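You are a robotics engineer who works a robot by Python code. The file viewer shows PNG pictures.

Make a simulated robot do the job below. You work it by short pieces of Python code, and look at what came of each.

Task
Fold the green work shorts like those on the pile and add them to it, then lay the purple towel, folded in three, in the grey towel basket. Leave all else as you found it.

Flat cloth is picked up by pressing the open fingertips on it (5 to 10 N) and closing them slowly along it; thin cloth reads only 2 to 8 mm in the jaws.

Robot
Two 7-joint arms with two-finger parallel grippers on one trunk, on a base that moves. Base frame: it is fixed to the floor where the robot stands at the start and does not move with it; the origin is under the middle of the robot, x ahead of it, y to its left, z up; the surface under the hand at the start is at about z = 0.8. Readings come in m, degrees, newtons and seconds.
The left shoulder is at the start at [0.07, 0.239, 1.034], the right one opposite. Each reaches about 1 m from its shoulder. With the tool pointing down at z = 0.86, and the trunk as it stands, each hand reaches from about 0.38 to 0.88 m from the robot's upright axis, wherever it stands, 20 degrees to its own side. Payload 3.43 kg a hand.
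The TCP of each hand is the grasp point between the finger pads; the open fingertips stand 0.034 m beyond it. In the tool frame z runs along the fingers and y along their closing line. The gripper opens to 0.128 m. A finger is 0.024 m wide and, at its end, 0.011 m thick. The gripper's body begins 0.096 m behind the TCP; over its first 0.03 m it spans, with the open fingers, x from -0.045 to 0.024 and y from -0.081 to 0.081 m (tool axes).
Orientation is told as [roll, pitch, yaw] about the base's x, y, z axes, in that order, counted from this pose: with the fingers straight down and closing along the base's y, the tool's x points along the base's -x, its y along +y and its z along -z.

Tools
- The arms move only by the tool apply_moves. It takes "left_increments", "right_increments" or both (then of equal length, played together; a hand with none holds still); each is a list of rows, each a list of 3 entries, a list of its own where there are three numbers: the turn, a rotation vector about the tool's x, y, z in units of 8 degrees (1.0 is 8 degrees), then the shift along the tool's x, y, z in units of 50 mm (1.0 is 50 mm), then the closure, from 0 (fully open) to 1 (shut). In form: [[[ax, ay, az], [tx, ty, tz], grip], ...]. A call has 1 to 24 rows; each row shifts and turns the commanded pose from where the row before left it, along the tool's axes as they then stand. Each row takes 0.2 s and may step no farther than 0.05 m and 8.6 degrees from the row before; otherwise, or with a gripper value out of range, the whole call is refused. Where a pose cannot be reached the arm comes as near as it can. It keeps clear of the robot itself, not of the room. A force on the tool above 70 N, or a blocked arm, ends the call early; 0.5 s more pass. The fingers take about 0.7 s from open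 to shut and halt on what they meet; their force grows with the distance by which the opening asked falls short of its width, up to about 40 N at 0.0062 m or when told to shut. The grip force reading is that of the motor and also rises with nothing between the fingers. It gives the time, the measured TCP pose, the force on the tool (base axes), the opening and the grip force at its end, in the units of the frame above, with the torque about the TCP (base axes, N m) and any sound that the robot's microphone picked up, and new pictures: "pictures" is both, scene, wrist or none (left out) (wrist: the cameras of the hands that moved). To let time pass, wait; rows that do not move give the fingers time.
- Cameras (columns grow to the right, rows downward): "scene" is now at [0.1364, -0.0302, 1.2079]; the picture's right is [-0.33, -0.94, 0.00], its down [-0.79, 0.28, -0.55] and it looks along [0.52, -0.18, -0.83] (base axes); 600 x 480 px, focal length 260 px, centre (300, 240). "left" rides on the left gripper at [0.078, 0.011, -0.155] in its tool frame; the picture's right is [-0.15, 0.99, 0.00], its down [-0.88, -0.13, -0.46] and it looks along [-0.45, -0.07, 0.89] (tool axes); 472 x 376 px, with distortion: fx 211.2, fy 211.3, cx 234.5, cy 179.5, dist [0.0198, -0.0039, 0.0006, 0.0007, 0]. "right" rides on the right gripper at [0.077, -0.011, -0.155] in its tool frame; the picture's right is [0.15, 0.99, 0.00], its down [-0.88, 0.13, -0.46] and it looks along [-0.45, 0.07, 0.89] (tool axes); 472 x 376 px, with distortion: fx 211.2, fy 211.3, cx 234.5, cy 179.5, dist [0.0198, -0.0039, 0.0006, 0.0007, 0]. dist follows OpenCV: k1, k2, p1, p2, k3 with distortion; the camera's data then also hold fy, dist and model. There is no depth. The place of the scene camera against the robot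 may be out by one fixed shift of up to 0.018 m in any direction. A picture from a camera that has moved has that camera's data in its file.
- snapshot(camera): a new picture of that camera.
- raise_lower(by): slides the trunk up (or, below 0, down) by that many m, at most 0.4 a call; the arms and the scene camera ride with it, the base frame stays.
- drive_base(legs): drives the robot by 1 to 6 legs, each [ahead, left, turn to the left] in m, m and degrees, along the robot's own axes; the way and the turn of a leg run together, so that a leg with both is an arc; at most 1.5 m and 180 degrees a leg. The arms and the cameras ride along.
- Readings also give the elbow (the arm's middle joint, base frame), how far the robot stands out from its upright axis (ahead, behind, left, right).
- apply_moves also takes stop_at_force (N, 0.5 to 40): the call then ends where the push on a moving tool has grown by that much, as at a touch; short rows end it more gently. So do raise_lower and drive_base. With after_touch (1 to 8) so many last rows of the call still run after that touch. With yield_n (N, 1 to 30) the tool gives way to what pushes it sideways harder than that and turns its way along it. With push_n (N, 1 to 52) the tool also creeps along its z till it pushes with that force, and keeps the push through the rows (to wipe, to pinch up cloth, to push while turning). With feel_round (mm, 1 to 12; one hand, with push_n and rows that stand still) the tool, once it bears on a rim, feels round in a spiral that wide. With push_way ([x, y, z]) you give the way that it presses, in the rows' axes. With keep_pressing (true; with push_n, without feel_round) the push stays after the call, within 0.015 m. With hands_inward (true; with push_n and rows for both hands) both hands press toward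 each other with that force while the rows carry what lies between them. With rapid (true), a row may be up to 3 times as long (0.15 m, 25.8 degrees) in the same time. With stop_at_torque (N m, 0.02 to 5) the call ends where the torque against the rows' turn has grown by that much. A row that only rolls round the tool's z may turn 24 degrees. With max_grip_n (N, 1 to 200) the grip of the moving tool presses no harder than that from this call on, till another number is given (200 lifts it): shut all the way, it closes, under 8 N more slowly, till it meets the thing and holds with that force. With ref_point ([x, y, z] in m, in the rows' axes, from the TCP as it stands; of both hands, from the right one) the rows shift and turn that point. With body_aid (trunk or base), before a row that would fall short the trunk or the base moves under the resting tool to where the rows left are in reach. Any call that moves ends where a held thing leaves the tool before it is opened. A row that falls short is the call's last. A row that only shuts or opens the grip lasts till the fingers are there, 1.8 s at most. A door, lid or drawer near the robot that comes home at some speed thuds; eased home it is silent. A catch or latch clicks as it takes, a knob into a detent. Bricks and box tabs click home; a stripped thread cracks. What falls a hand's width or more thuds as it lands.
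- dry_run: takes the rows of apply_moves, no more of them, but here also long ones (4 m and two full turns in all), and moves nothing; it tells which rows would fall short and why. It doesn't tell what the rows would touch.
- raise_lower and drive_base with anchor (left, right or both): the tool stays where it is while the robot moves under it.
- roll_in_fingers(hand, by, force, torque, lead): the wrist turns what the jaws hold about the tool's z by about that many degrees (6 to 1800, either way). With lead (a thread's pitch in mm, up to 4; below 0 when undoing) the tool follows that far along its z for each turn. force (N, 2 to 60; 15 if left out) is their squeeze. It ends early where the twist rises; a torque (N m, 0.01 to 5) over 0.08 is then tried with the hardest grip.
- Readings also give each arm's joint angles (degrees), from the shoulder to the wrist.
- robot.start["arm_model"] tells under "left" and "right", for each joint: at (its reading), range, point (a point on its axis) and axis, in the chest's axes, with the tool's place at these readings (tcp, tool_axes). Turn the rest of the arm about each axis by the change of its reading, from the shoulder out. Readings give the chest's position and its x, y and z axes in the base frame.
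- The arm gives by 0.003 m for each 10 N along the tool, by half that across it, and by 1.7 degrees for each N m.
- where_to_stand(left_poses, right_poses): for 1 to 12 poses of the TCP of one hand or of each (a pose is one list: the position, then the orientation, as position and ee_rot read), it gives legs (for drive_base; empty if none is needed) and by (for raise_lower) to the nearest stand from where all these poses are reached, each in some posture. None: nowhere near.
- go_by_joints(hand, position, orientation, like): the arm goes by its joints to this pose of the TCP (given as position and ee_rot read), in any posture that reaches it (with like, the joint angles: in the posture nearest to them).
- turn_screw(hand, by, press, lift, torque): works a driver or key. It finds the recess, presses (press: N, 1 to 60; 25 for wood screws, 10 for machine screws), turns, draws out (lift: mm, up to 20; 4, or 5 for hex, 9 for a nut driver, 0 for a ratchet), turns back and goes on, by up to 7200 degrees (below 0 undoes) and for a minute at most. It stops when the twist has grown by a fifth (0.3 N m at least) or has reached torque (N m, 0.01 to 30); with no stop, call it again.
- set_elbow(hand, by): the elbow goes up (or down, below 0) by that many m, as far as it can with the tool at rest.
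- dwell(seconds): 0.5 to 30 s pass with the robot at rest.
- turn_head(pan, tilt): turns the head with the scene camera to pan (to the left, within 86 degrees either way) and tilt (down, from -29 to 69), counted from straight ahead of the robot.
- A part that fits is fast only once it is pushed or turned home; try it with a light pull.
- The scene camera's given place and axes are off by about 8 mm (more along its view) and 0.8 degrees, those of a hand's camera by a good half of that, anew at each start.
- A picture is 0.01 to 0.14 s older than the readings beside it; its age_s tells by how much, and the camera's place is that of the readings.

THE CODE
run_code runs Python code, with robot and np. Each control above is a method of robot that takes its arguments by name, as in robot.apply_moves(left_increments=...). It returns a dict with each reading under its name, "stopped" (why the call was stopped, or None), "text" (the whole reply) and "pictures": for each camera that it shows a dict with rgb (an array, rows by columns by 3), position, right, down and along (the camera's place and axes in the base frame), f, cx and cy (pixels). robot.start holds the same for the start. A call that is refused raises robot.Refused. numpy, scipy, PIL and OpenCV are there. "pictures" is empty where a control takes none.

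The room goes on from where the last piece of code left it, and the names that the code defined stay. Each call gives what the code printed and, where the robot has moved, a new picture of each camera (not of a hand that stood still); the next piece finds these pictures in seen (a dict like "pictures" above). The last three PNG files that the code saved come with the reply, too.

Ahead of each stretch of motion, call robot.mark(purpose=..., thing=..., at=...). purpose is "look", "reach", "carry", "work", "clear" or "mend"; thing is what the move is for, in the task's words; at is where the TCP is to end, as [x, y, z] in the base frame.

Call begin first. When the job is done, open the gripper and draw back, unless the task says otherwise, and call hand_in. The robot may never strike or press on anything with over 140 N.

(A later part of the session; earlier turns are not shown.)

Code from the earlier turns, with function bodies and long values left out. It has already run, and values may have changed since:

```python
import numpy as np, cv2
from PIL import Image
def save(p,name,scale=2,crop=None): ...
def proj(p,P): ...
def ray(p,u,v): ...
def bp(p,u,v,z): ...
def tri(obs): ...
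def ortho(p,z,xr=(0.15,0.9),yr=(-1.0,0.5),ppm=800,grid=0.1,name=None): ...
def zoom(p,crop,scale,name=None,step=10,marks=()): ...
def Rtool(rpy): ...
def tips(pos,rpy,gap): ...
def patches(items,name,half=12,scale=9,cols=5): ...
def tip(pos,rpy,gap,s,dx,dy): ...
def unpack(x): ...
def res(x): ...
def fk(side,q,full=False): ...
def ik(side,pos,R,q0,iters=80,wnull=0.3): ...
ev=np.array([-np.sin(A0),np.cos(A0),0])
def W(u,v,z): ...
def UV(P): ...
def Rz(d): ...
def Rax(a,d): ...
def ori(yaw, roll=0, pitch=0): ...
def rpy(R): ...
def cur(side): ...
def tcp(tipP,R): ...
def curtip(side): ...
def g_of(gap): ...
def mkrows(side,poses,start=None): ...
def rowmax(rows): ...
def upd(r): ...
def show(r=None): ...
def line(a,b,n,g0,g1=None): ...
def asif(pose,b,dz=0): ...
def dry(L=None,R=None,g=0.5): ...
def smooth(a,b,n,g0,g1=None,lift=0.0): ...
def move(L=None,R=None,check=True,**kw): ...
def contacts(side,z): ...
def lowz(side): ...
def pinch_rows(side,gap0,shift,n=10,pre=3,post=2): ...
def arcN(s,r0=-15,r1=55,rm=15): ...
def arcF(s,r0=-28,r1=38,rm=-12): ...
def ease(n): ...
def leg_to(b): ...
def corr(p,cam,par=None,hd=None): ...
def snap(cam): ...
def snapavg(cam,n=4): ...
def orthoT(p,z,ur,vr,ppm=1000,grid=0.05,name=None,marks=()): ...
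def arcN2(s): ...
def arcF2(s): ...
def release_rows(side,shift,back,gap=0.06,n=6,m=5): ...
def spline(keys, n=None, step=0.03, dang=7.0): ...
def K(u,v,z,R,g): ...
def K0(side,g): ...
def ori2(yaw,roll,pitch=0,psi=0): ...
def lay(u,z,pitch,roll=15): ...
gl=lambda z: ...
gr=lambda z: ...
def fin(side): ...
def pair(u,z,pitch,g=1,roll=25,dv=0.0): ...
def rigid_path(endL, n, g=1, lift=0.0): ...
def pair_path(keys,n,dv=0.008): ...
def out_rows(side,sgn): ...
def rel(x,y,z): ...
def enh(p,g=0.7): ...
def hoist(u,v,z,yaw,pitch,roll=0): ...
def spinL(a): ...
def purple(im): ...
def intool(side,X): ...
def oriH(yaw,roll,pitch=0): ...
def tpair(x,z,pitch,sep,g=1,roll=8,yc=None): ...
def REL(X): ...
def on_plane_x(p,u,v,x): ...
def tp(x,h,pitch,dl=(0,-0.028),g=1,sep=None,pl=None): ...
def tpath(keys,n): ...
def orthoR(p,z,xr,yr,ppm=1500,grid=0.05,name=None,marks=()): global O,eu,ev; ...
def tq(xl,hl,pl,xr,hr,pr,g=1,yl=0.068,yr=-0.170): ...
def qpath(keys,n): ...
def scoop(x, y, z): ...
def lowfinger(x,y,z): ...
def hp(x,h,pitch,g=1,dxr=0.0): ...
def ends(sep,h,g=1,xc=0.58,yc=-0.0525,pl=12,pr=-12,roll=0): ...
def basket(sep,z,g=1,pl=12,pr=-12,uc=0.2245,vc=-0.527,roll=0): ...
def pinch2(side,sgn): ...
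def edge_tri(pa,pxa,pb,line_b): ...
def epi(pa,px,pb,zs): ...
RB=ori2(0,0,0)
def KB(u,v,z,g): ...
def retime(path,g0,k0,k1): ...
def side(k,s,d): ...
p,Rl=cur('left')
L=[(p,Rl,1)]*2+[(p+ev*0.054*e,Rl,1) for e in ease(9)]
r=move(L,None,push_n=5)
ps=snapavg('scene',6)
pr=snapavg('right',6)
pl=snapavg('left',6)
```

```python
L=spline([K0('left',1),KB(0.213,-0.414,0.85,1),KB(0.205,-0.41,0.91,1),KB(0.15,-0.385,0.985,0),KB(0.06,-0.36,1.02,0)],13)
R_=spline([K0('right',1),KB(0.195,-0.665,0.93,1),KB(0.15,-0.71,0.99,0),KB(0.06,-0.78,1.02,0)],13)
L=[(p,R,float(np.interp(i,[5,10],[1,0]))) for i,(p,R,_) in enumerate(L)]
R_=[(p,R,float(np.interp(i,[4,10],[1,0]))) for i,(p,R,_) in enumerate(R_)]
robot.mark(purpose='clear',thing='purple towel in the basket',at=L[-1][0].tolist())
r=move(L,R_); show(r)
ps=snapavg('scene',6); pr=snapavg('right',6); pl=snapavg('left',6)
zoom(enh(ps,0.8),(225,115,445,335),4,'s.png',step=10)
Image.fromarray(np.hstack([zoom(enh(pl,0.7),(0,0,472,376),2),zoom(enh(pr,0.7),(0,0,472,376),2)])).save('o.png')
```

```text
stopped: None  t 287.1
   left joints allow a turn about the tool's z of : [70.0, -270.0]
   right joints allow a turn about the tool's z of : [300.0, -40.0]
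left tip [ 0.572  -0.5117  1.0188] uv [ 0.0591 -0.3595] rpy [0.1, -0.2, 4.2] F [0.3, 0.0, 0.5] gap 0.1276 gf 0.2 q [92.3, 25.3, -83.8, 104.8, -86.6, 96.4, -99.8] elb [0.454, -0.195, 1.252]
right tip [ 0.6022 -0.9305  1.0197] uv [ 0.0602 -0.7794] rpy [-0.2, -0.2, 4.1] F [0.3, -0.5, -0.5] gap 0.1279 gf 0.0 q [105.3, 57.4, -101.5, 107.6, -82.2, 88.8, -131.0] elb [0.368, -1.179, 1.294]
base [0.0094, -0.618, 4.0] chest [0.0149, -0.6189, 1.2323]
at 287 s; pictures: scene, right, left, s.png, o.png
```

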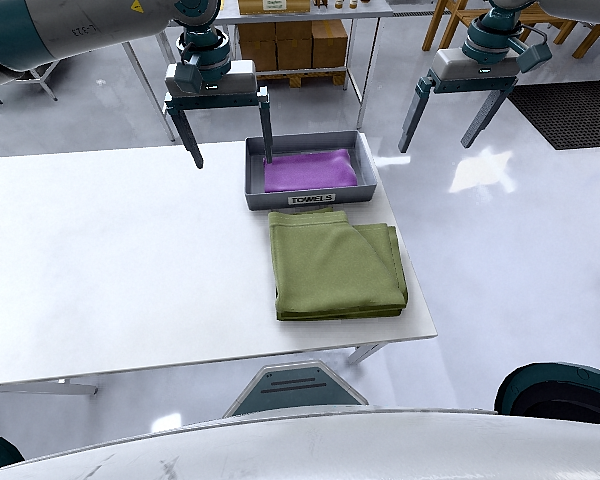

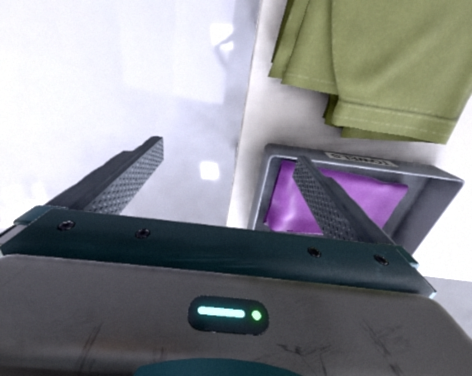

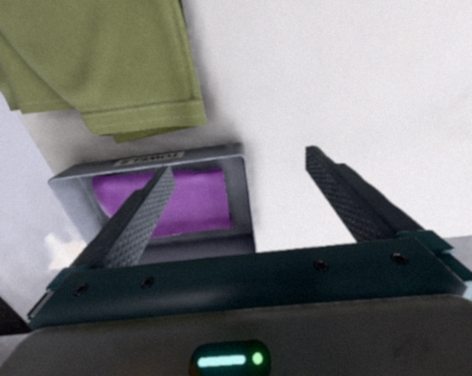

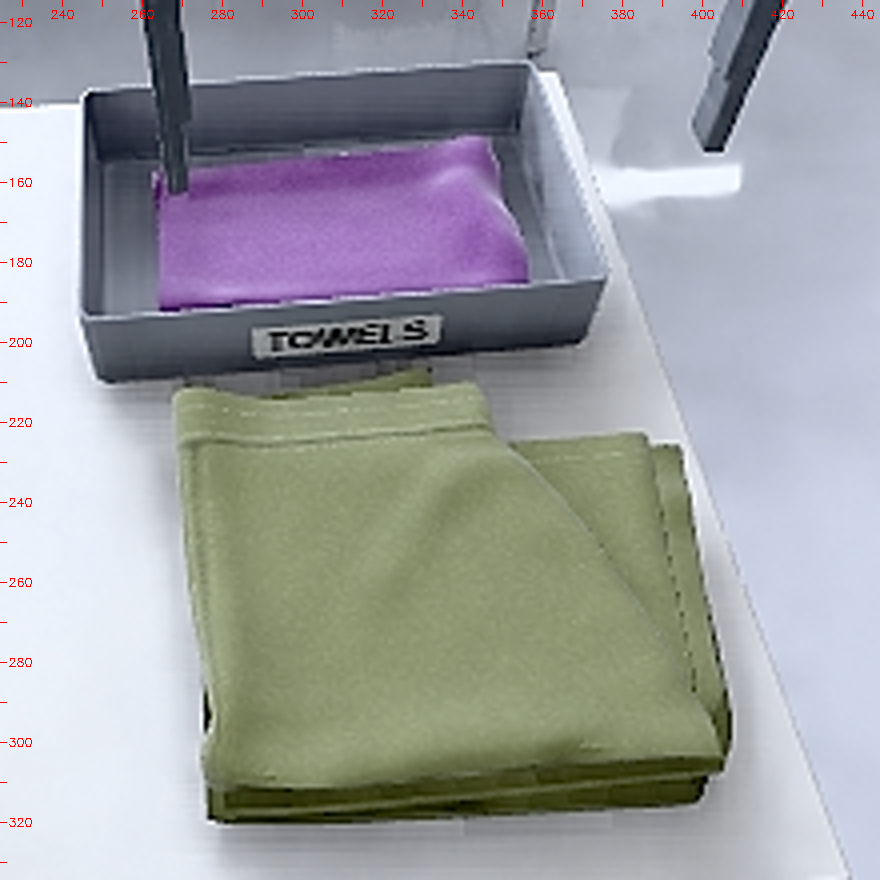

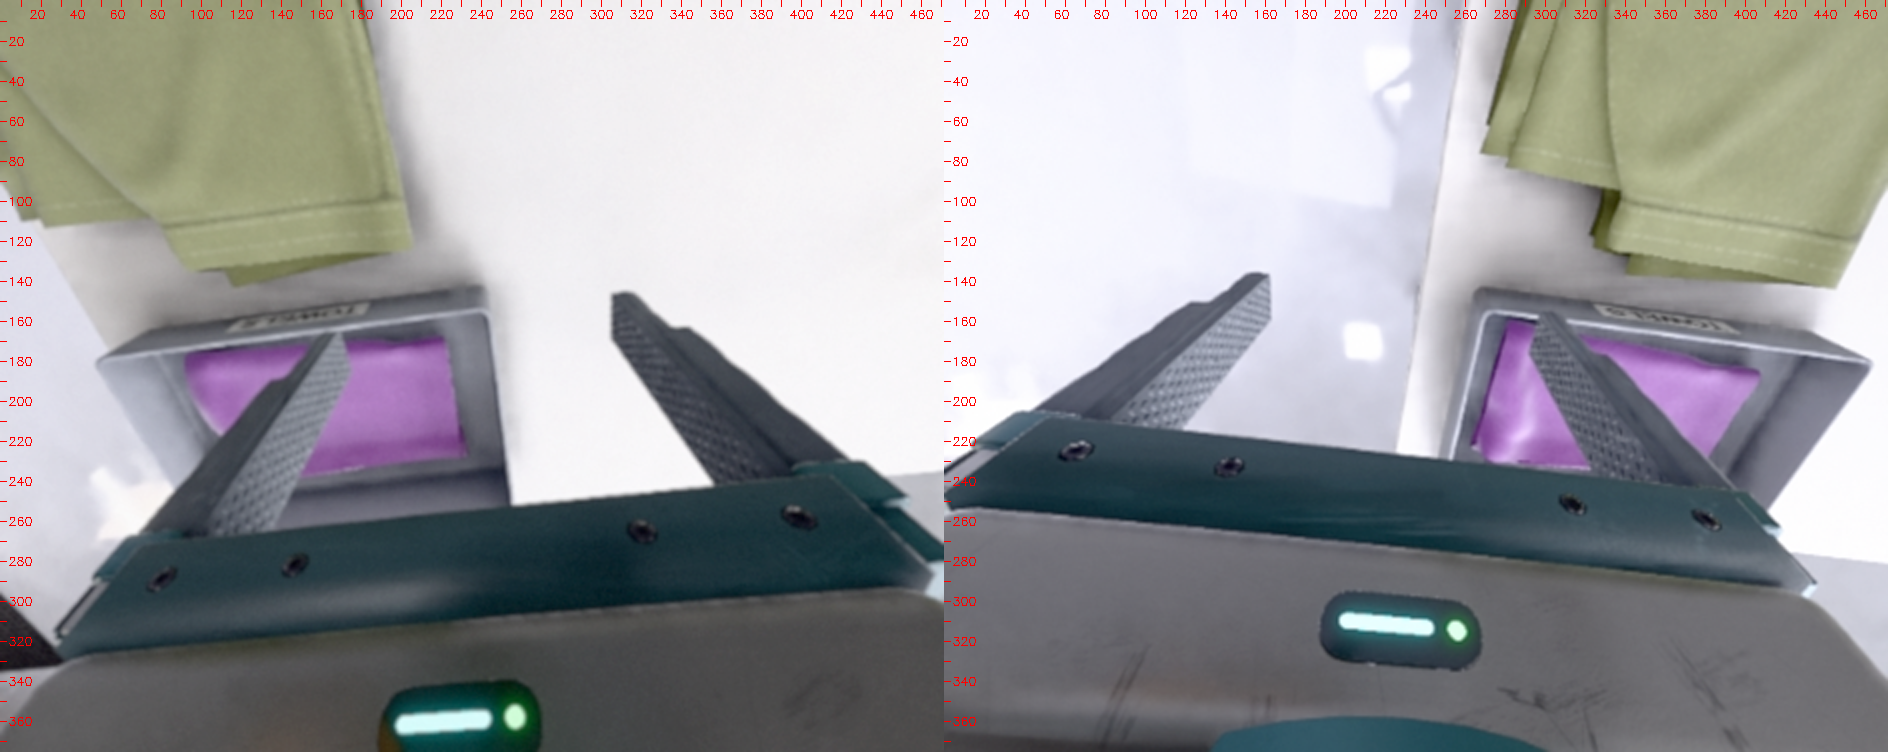

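Request:
hand_in()

```text
Handed in.
```

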